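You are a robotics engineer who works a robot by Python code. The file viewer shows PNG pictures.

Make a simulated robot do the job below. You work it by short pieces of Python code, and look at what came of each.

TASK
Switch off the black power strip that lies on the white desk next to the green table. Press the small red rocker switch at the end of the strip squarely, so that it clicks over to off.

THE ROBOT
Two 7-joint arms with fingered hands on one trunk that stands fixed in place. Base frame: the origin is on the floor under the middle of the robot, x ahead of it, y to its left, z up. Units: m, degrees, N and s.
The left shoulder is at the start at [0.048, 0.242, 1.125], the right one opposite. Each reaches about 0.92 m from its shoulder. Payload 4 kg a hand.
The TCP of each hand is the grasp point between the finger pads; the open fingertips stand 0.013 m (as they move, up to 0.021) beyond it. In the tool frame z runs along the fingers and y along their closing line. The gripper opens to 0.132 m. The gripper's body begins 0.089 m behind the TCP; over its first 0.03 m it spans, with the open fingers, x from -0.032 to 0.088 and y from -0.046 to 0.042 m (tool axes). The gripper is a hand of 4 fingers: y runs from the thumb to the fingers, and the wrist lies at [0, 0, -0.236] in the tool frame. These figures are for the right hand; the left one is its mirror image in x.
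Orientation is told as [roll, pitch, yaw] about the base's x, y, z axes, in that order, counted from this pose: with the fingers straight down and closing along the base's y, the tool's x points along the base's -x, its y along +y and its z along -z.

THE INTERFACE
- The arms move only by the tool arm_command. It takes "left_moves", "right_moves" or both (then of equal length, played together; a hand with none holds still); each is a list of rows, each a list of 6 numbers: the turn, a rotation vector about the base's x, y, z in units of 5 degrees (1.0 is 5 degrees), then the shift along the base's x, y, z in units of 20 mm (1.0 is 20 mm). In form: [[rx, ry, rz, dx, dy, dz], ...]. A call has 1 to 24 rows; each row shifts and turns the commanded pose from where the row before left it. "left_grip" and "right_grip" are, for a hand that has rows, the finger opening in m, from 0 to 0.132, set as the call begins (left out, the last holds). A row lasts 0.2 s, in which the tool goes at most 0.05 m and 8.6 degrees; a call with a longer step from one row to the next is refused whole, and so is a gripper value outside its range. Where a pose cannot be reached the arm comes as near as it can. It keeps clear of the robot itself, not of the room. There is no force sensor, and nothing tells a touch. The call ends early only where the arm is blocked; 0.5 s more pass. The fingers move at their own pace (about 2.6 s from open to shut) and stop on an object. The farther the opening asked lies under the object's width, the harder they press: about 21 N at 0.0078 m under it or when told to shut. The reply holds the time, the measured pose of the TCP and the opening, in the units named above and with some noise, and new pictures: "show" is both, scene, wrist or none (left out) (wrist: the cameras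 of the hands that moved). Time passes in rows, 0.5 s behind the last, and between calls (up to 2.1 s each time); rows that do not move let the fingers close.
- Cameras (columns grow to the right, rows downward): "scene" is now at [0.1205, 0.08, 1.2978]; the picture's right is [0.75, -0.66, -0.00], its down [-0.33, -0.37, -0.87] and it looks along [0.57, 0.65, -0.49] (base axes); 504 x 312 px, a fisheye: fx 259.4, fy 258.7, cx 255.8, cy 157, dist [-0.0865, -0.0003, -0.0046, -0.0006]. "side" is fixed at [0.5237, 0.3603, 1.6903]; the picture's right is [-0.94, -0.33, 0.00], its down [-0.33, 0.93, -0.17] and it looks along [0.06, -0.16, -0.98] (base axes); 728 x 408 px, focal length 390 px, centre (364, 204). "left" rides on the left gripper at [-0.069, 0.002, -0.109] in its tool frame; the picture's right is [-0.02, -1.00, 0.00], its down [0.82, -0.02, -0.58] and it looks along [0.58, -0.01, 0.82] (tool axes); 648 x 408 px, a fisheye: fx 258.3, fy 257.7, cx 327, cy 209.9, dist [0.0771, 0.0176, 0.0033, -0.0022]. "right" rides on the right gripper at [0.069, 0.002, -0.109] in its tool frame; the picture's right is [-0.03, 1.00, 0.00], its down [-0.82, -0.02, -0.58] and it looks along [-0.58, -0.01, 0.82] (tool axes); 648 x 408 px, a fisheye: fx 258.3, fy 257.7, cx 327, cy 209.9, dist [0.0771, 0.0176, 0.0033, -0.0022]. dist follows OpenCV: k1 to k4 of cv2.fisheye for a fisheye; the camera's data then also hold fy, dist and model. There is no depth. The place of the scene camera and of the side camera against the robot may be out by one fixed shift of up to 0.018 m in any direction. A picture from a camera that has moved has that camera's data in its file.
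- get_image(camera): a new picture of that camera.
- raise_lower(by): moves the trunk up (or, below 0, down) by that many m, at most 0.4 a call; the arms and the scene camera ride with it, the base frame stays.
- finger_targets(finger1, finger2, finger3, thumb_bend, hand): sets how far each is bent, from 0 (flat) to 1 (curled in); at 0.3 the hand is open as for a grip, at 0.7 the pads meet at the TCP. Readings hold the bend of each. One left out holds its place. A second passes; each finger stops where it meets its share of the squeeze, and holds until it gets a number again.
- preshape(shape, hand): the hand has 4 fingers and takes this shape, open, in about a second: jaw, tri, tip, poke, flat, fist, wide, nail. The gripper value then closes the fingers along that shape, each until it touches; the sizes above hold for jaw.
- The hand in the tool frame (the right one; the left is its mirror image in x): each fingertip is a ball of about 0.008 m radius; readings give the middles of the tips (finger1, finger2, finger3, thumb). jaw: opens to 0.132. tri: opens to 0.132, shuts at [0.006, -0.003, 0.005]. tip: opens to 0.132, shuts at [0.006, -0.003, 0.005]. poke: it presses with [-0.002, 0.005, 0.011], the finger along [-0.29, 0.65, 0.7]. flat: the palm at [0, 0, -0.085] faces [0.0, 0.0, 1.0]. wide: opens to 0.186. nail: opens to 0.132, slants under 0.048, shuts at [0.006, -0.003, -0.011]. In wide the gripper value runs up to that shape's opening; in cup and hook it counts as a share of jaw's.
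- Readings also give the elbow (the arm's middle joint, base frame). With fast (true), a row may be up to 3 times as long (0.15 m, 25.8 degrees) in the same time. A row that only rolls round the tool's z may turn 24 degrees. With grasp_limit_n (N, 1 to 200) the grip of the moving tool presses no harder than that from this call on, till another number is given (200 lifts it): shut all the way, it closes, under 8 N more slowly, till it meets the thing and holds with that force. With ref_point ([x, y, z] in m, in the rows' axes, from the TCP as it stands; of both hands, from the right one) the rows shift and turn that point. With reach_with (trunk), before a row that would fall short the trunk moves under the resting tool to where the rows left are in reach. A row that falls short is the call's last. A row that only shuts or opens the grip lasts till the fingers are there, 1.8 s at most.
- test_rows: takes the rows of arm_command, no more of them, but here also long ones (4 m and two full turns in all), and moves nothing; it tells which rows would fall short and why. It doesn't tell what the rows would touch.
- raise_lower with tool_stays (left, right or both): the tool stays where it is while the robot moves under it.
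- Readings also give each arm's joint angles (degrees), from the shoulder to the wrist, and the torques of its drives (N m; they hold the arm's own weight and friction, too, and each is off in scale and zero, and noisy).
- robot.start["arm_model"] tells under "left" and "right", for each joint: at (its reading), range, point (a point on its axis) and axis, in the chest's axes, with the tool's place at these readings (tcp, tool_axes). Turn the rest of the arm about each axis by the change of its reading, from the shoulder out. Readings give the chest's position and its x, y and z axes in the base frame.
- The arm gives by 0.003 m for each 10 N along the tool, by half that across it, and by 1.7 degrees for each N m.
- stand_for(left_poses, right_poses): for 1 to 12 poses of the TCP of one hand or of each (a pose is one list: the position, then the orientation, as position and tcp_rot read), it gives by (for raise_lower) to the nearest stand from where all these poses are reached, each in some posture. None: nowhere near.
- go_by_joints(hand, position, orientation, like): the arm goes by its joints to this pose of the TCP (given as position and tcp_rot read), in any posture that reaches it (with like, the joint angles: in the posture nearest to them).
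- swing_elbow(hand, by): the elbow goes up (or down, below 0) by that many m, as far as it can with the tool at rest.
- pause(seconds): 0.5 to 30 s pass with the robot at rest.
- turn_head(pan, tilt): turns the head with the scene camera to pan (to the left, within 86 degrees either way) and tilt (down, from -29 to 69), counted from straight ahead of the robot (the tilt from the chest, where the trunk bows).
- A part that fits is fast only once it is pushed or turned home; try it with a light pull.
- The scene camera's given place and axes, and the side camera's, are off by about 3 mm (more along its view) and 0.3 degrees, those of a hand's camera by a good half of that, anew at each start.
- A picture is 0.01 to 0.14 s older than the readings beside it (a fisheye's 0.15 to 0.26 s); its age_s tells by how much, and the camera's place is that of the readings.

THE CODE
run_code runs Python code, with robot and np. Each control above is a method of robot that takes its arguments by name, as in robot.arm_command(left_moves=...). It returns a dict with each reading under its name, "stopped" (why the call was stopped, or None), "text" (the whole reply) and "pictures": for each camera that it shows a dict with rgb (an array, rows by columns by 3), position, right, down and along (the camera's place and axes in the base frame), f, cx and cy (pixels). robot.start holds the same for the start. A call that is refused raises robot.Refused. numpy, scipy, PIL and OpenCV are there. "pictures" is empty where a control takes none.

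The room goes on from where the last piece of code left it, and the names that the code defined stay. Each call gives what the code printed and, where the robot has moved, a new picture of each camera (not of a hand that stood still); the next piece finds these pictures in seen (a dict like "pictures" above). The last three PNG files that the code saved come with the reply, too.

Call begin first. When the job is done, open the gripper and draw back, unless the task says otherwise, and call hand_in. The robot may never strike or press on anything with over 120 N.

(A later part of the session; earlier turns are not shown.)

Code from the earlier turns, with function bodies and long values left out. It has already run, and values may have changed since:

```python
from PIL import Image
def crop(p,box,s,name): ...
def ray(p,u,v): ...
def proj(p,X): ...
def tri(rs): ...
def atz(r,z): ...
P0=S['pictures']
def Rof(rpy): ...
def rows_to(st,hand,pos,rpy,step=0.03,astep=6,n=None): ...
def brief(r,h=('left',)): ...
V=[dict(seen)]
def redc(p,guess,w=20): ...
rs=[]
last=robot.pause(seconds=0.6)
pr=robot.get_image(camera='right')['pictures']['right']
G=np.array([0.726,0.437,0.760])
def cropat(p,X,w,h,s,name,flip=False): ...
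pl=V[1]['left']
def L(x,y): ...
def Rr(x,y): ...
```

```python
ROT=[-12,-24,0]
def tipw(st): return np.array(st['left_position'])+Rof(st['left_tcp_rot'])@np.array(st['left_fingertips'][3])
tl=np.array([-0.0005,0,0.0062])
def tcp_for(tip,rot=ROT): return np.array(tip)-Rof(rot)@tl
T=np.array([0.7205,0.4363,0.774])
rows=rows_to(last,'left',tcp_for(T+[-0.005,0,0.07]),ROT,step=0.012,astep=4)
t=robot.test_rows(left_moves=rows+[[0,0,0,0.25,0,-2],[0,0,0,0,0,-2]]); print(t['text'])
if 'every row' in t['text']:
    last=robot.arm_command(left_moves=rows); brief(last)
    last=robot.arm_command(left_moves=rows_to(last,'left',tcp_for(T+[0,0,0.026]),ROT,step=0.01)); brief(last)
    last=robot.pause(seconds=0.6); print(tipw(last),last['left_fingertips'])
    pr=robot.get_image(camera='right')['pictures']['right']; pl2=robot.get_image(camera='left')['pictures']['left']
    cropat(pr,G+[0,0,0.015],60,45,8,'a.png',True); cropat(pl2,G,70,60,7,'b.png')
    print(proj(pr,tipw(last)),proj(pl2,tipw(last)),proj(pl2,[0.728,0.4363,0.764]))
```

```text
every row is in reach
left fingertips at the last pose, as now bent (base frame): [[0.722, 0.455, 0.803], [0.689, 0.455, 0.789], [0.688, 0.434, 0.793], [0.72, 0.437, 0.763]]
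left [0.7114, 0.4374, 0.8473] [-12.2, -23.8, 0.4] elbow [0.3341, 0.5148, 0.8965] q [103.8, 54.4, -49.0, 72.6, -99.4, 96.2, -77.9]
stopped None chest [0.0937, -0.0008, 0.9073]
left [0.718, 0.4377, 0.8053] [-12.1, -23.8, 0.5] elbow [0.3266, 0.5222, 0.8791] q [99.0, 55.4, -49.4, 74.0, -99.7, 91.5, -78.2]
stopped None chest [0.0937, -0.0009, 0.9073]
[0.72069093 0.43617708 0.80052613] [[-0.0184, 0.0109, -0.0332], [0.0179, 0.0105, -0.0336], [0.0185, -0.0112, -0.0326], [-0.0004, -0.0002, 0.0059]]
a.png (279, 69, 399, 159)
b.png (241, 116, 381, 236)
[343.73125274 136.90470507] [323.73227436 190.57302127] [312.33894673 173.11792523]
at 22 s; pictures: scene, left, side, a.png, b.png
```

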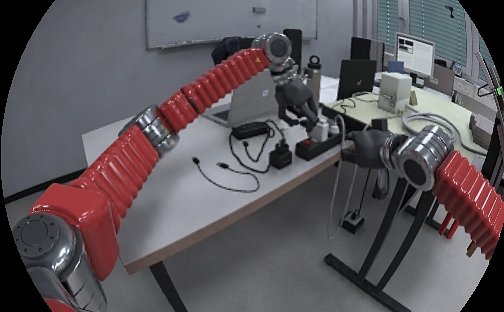

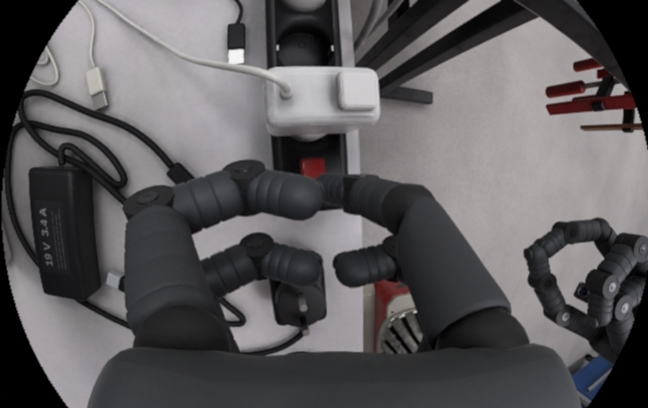

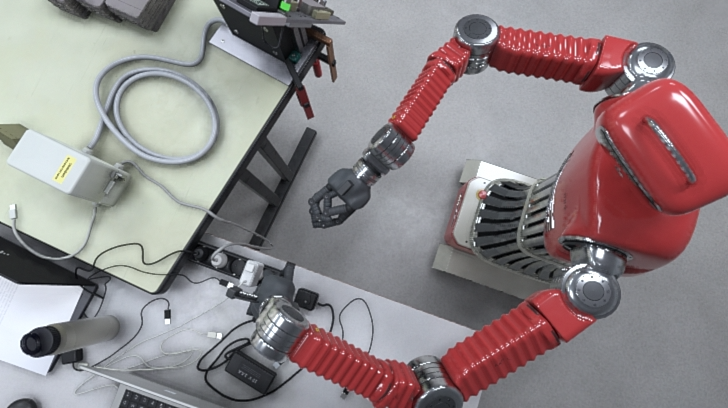

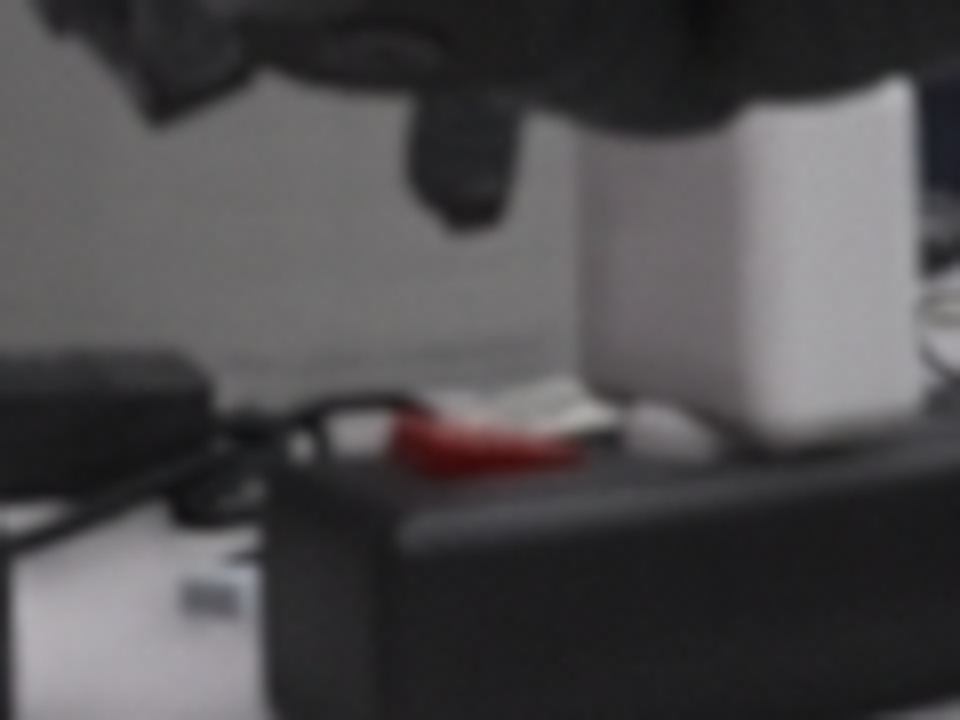

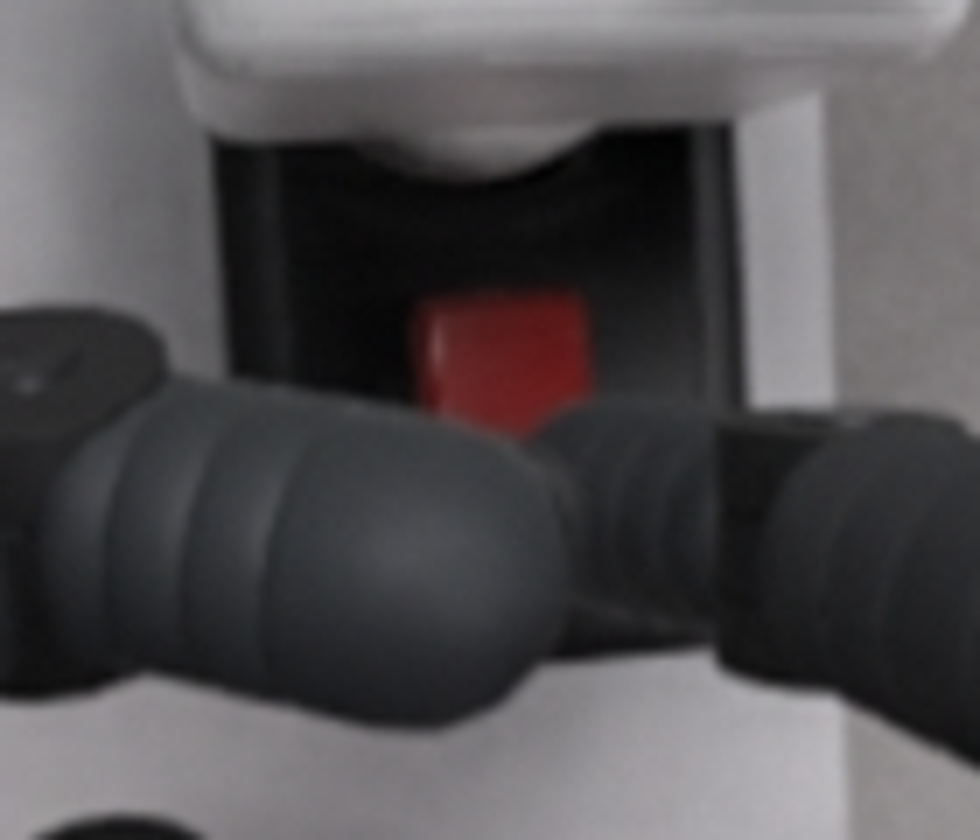

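```python
def step(d,n=2,hold=1):
    global last
    last=robot.arm_command(left_moves=[[0,0,0]+[float(x)/0.02/n for x in d]]*n+[[0]*6]*hold)
    print('tip',tipw(last).round(4),last['left_tcp_rot'],last['left_fingertips'][3],last['left_bend'],last['left_joint torques'],last['stopped'])
def look():
    global pr,pl2
    pr=robot.get_image(camera='right')['pictures']['right']; pl2=robot.get_image(camera='left')['pictures']['left']
    cropat(pr,G+[0,0,0.015],60,45,8,'a.png',True); cropat(pl2,G,70,60,7,'b.png')
step([-0.0025,0.0003,-0.018],3,2); look()
```

```text
tip [0.7202 0.4376 0.783 ] [-12.1, -23.8, 0.2] [-0.0004, -0.0002, 0.0059] [0.81, 0.8, 0.81, 0.31] [18.14, 2.26, 7.17, 2.09, 0.15, -0.48, -0.06] None
a.png (279, 69, 399, 159)
b.png (248, 116, 388, 236)
at 23 s; pictures: scene, left, side, a.png, b.png
```

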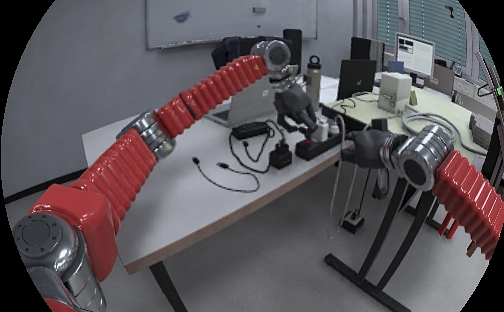

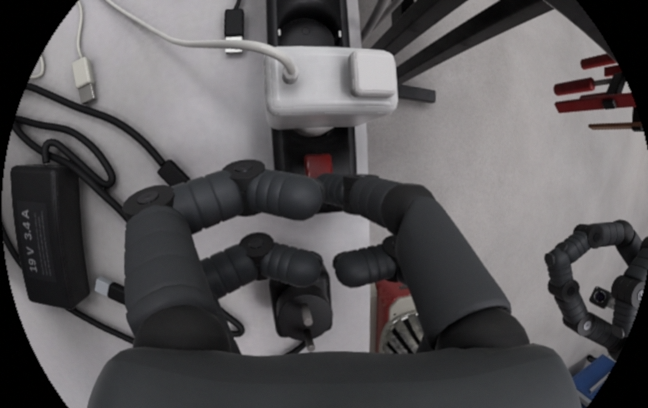

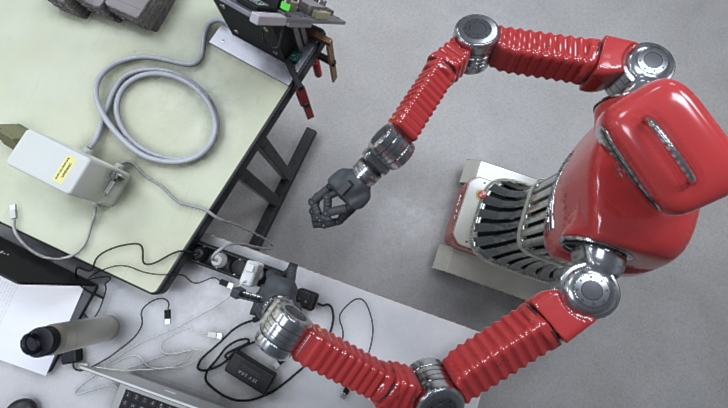

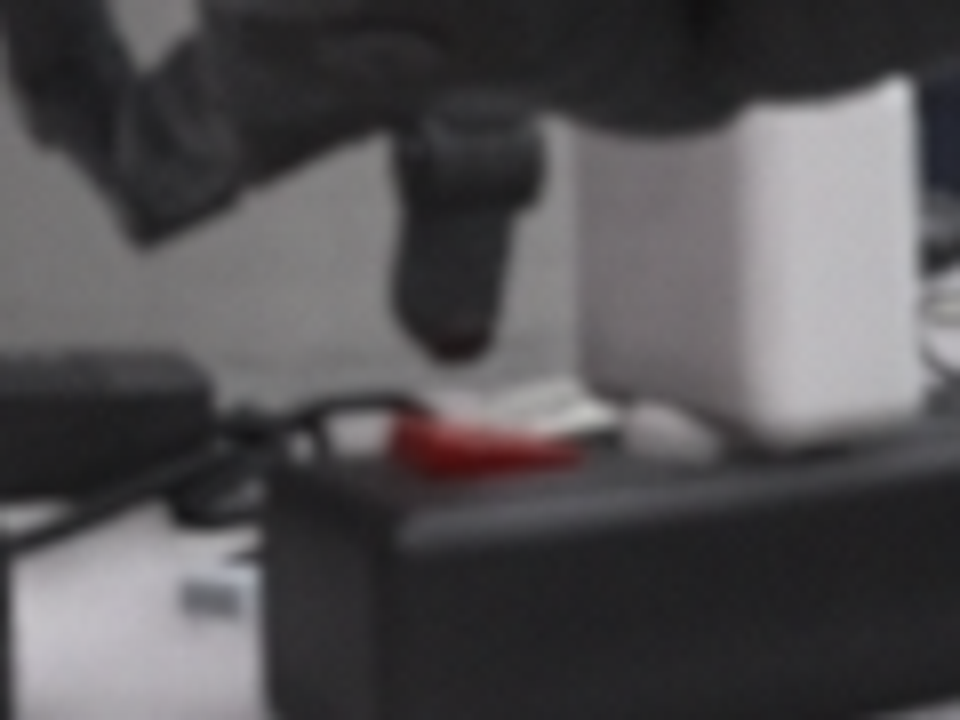

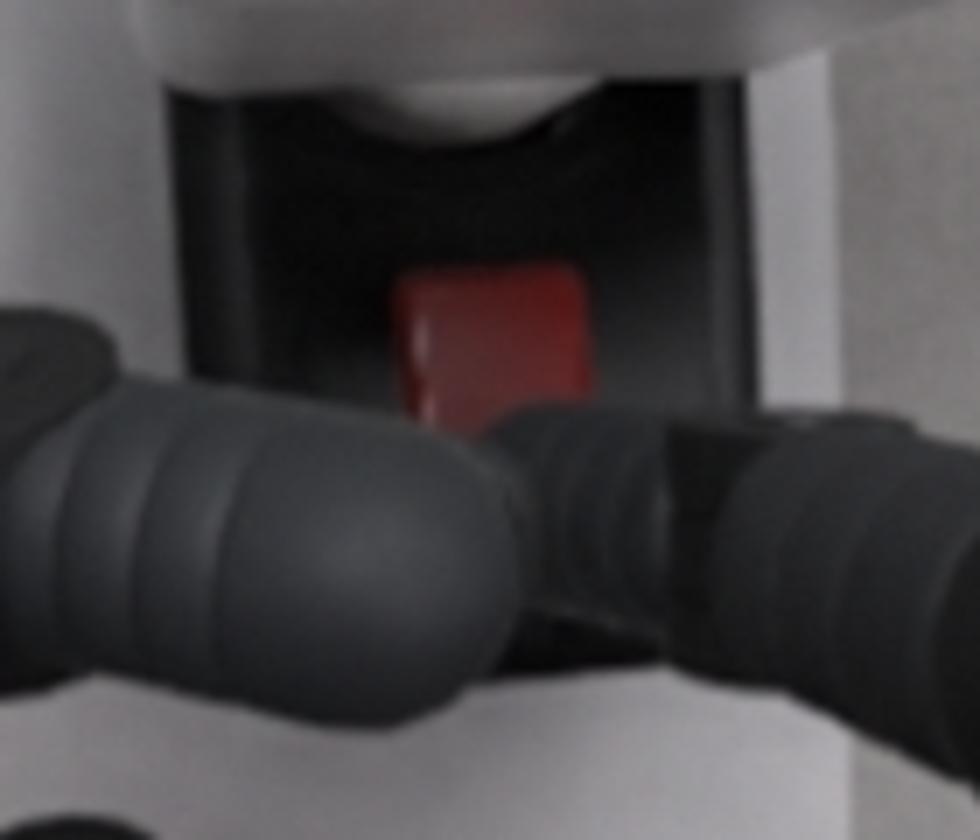

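```python
step([-0.001,0,-0.005],2,1)
step([0,0,-0.006],3,2); look()
```

```text
tip [0.7181 0.4367 0.7788] [-12.1, -23.9, 0.2] [-0.0004, -0.0002, 0.0059] [0.81, 0.8, 0.81, 0.31] [18.07, 2.36, 7.22, 1.79, 0.17, -0.49, -0.04] None
tip [0.718  0.4355 0.7739] [-12.1, -23.9, 0.2] [-0.0004, -0.0004, 0.0051] [0.81, 0.8, 0.81, 0.31] [16.56, 2.44, 6.44, 1.85, 0.13, -0.35, -0.04] None
a.png (279, 69, 399, 159)
b.png (249, 114, 389, 234)
at 26 s; pictures: scene, left, side, a.png, b.png
```

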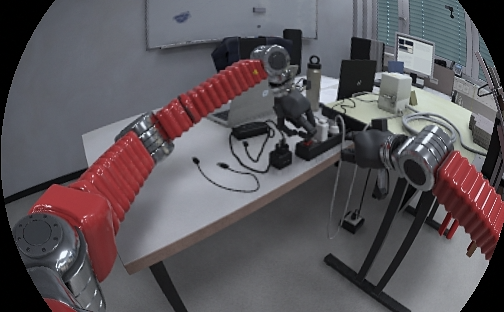

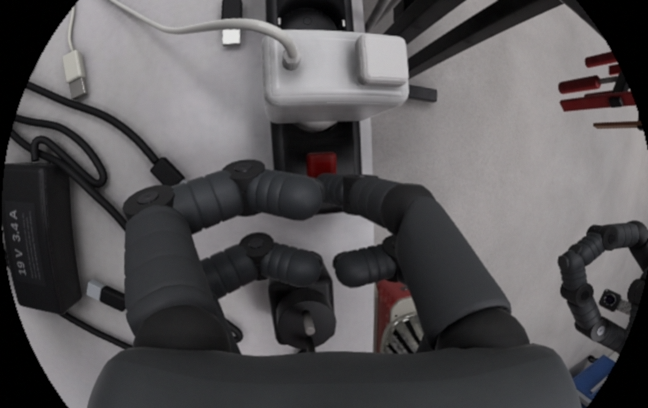

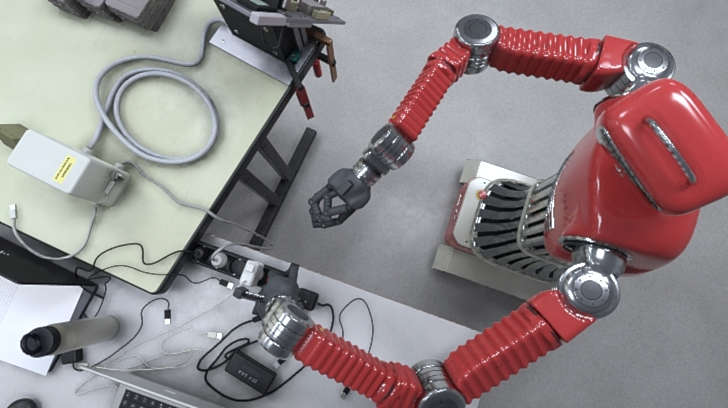

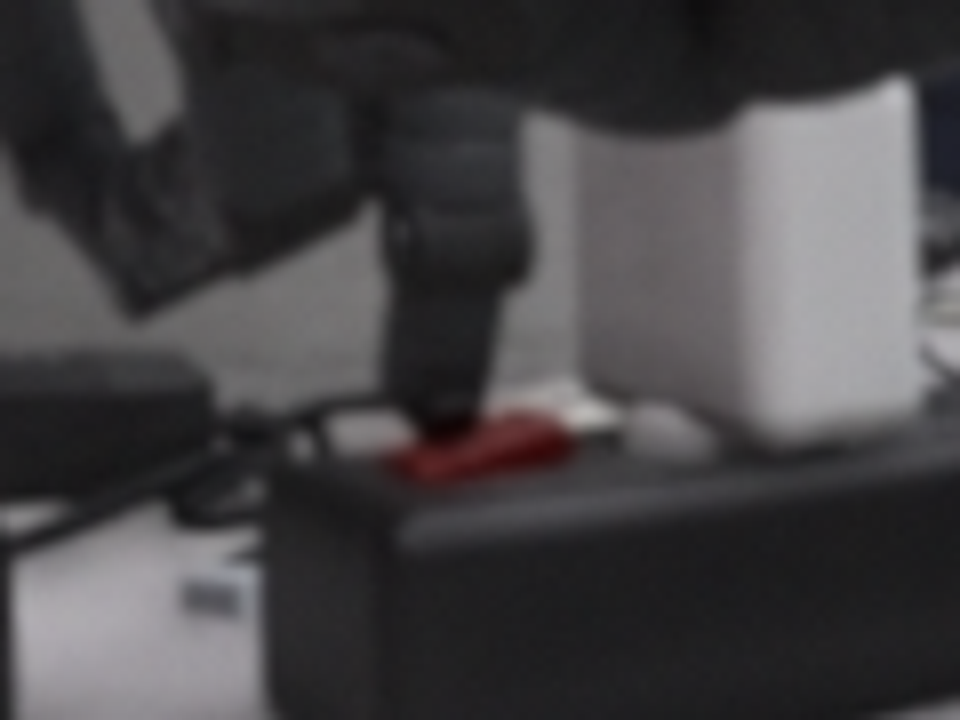

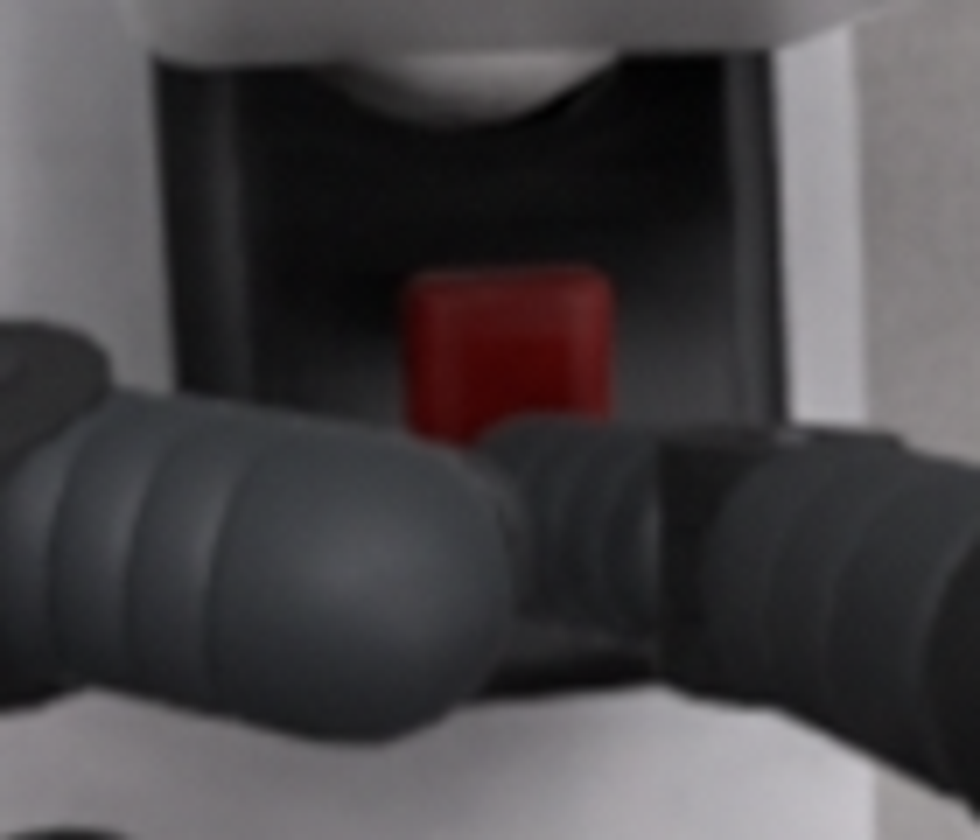

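```python
step([0,0,0.04],4,0)
last=robot.arm_command(left_moves=rows_to(last,'left',[0.68,0.45,0.865],[0,-25,0],step=0.015,astep=4)); brief(last)
last=robot.pause(seconds=2)
look()
crop(pl2,(270,20,410,180),6,'b.png')
```

```text
tip [0.7182 0.4374 0.813 ] [-12.1, -23.8, 0.3] [-0.0007, -0.0002, 0.0051] [0.81, 0.8, 0.81, 0.31] [17.78, 1.54, 6.67, 2.33, 0.09, -0.5, -0.01] None
left [0.6801, 0.4503, 0.8649] [0.1, -25.0, -0.5] elbow [0.3182, 0.5314, 0.9023] q [105.2, 58.7, -51.1, 85.4, -106.4, 100.4, -70.6]
stopped None chest [0.0938, -0.0007, 0.9073]
a.png (279, 69, 399, 159)
b.png (269, 72, 409, 192)
at 30 s; pictures: scene, left, side, a.png, b.png
```

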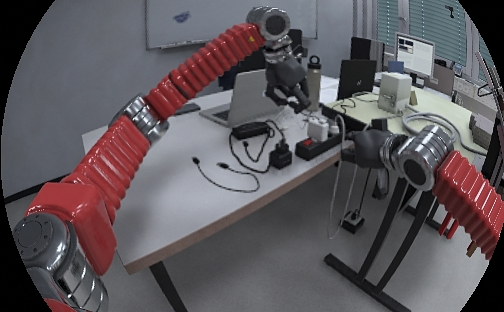

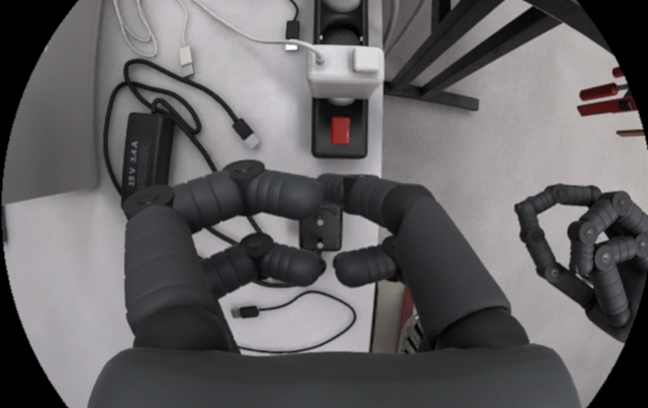

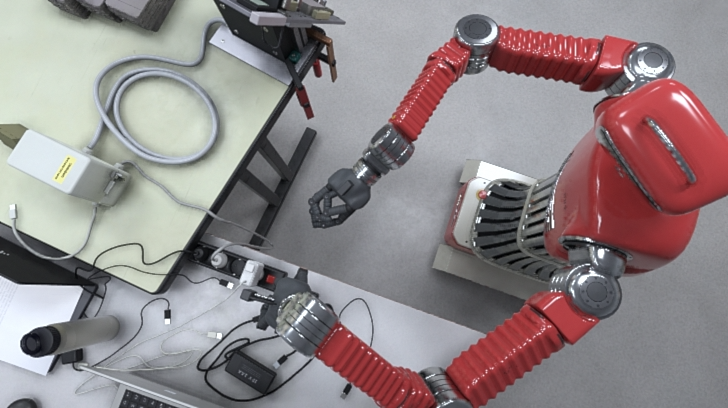

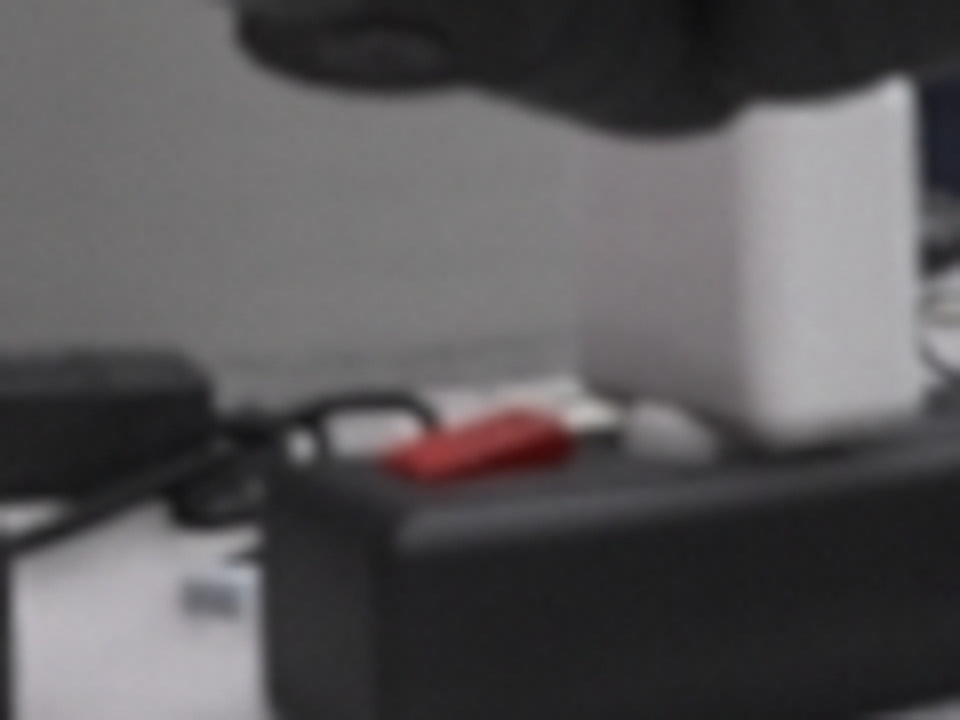

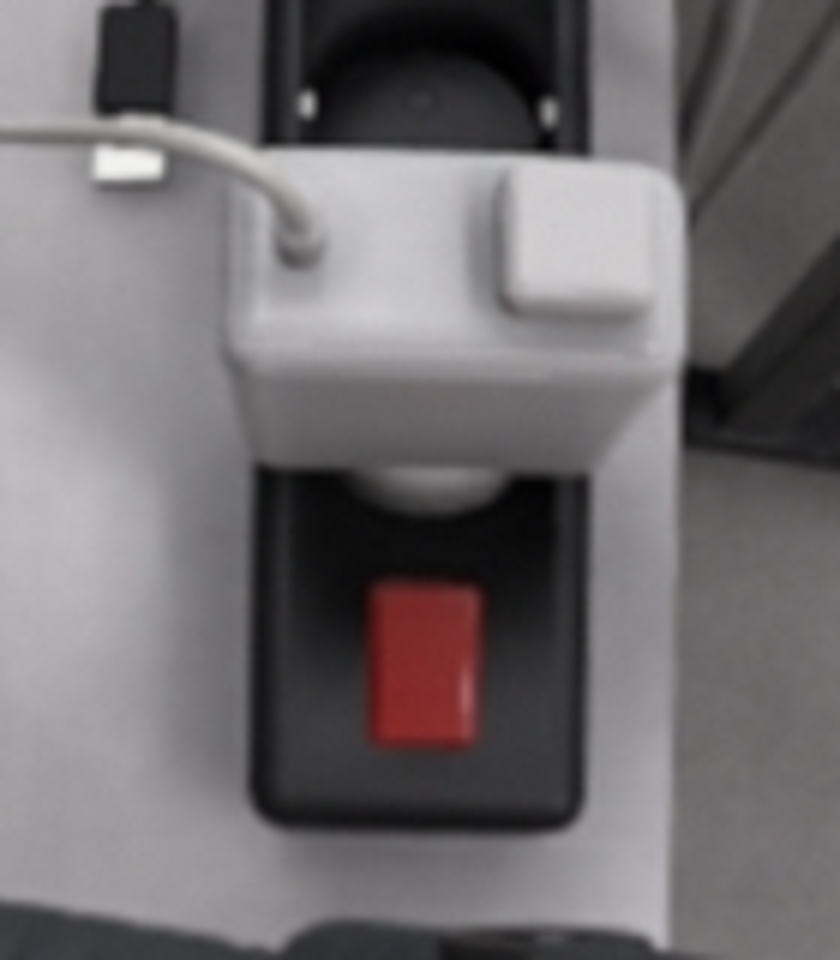

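```python
last=robot.arm_command(right_moves=rows_to(last,'right',[0.56,0.09,0.86],[0,-35,30],step=0.025,astep=5)); brief(last,('right',))
last=robot.arm_command(left_moves=rows_to(last,'left',[0.60,0.45,0.92],[0,-25,0],step=0.02)); brief(last)
last=robot.raise_lower(by=0.15); brief(last,('left','right'))
for h in ('left','right'): last=robot.preshape(shape='jaw',hand=h)
last=robot.arm_command(left_moves=[[0]*6]*6,right_moves=[[0]*6]*6,left_grip=0.132,right_grip=0.132)
print(last['left_grip_width'],last['right_grip_width'])
ps=robot.get_image(camera='side')['pictures']['side']
a=np.vstack([P0['side']['rgb'][220:408,0:420],ps['rgb'][220:408,0:420]]).astype(np.uint8)
Image.fromarray(a).resize((420*3,376*3),Image.BICUBIC).save('a.png')
```

```text
right [0.5595, 0.0904, 0.8584] [0.2, -35.2, 30.1] elbow [0.4556, -0.2956, 0.9675] q [121.1, 13.3, -74.1, 108.3, 73.1, -89.2, -25.6]
stopped None chest [0.0952, 0.0001, 0.903]
left [0.6002, 0.4492, 0.9212] [0.2, -24.9, -0.1] elbow [0.2753, 0.5558, 0.9239] q [110.7, 66.0, -49.2, 96.8, -98.2, 108.6, -64.2]
stopped None chest [0.094, 0.0004, 0.9085]
left [0.6001, 0.4489, 1.0688] [0.1, -25.1, -0.2] elbow [0.2651, 0.5336, 1.0759] q [99.4, 59.3, -48.5, 87.7, -104.4, 107.9, -68.7]
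right [0.5608, 0.0911, 1.0078] [0.2, -34.9, 30.1] elbow [0.4161, -0.277, 1.0723] q [101.2, 10.5, -66.8, 100.1, 65.6, -93.3, -36.3]
stopped None chest [0.0466, 0.0001, 1.0543]
0.1318 0.1306
at 40 s; pictures: scene, right, left, side, a.png
```

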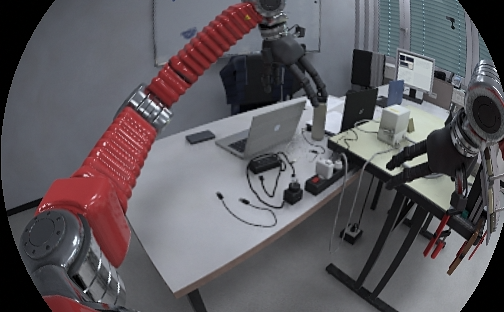

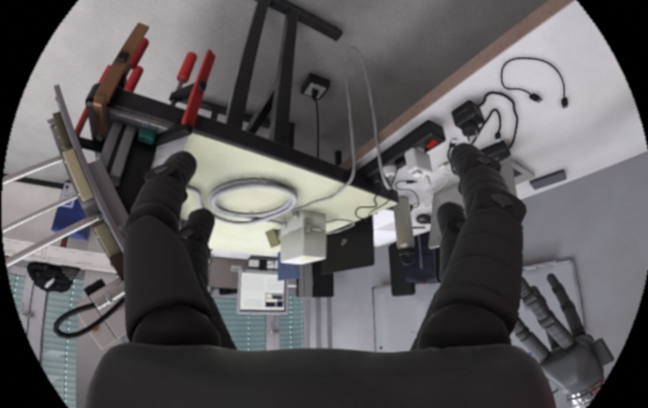

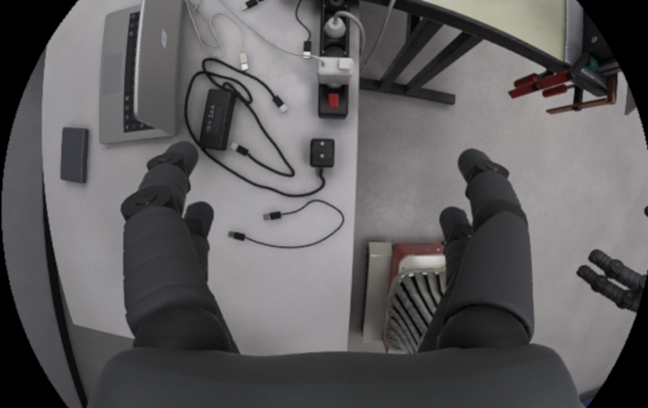

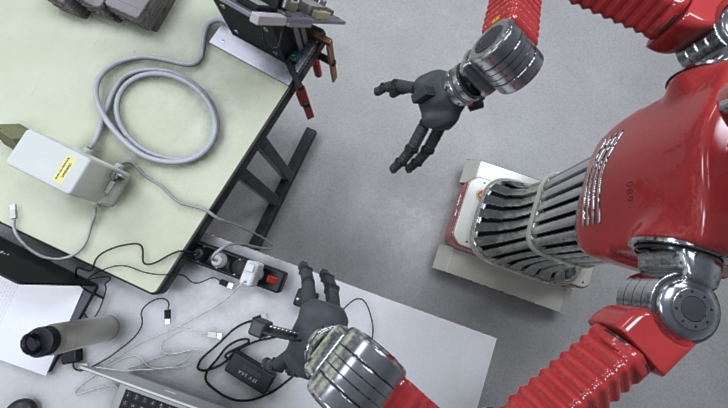

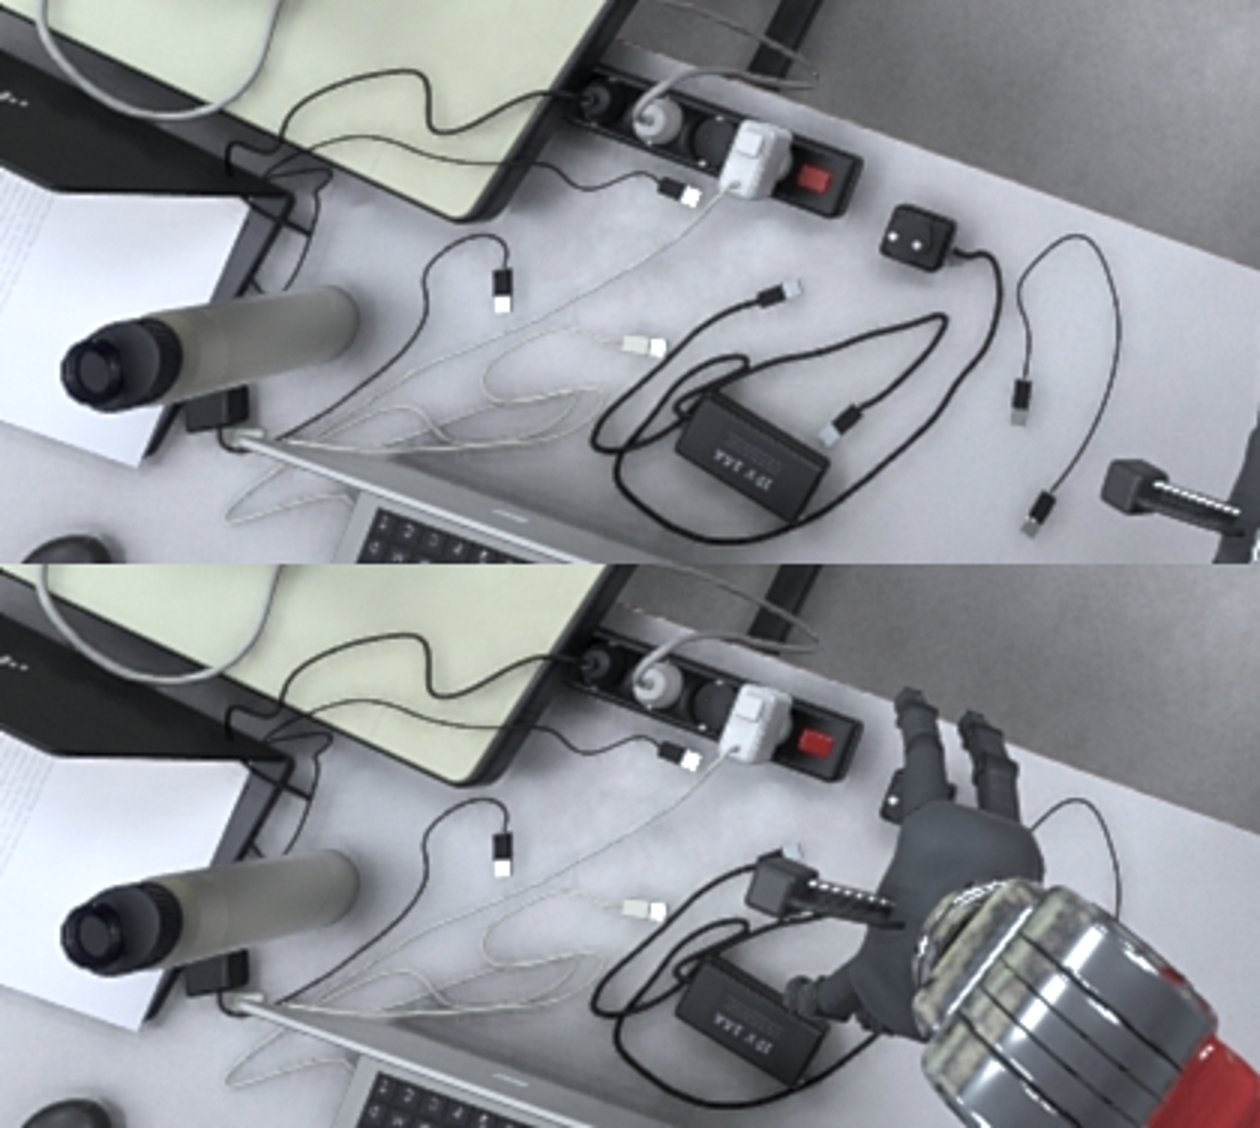

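Request:
hand_in()

```text
Handed in.
```

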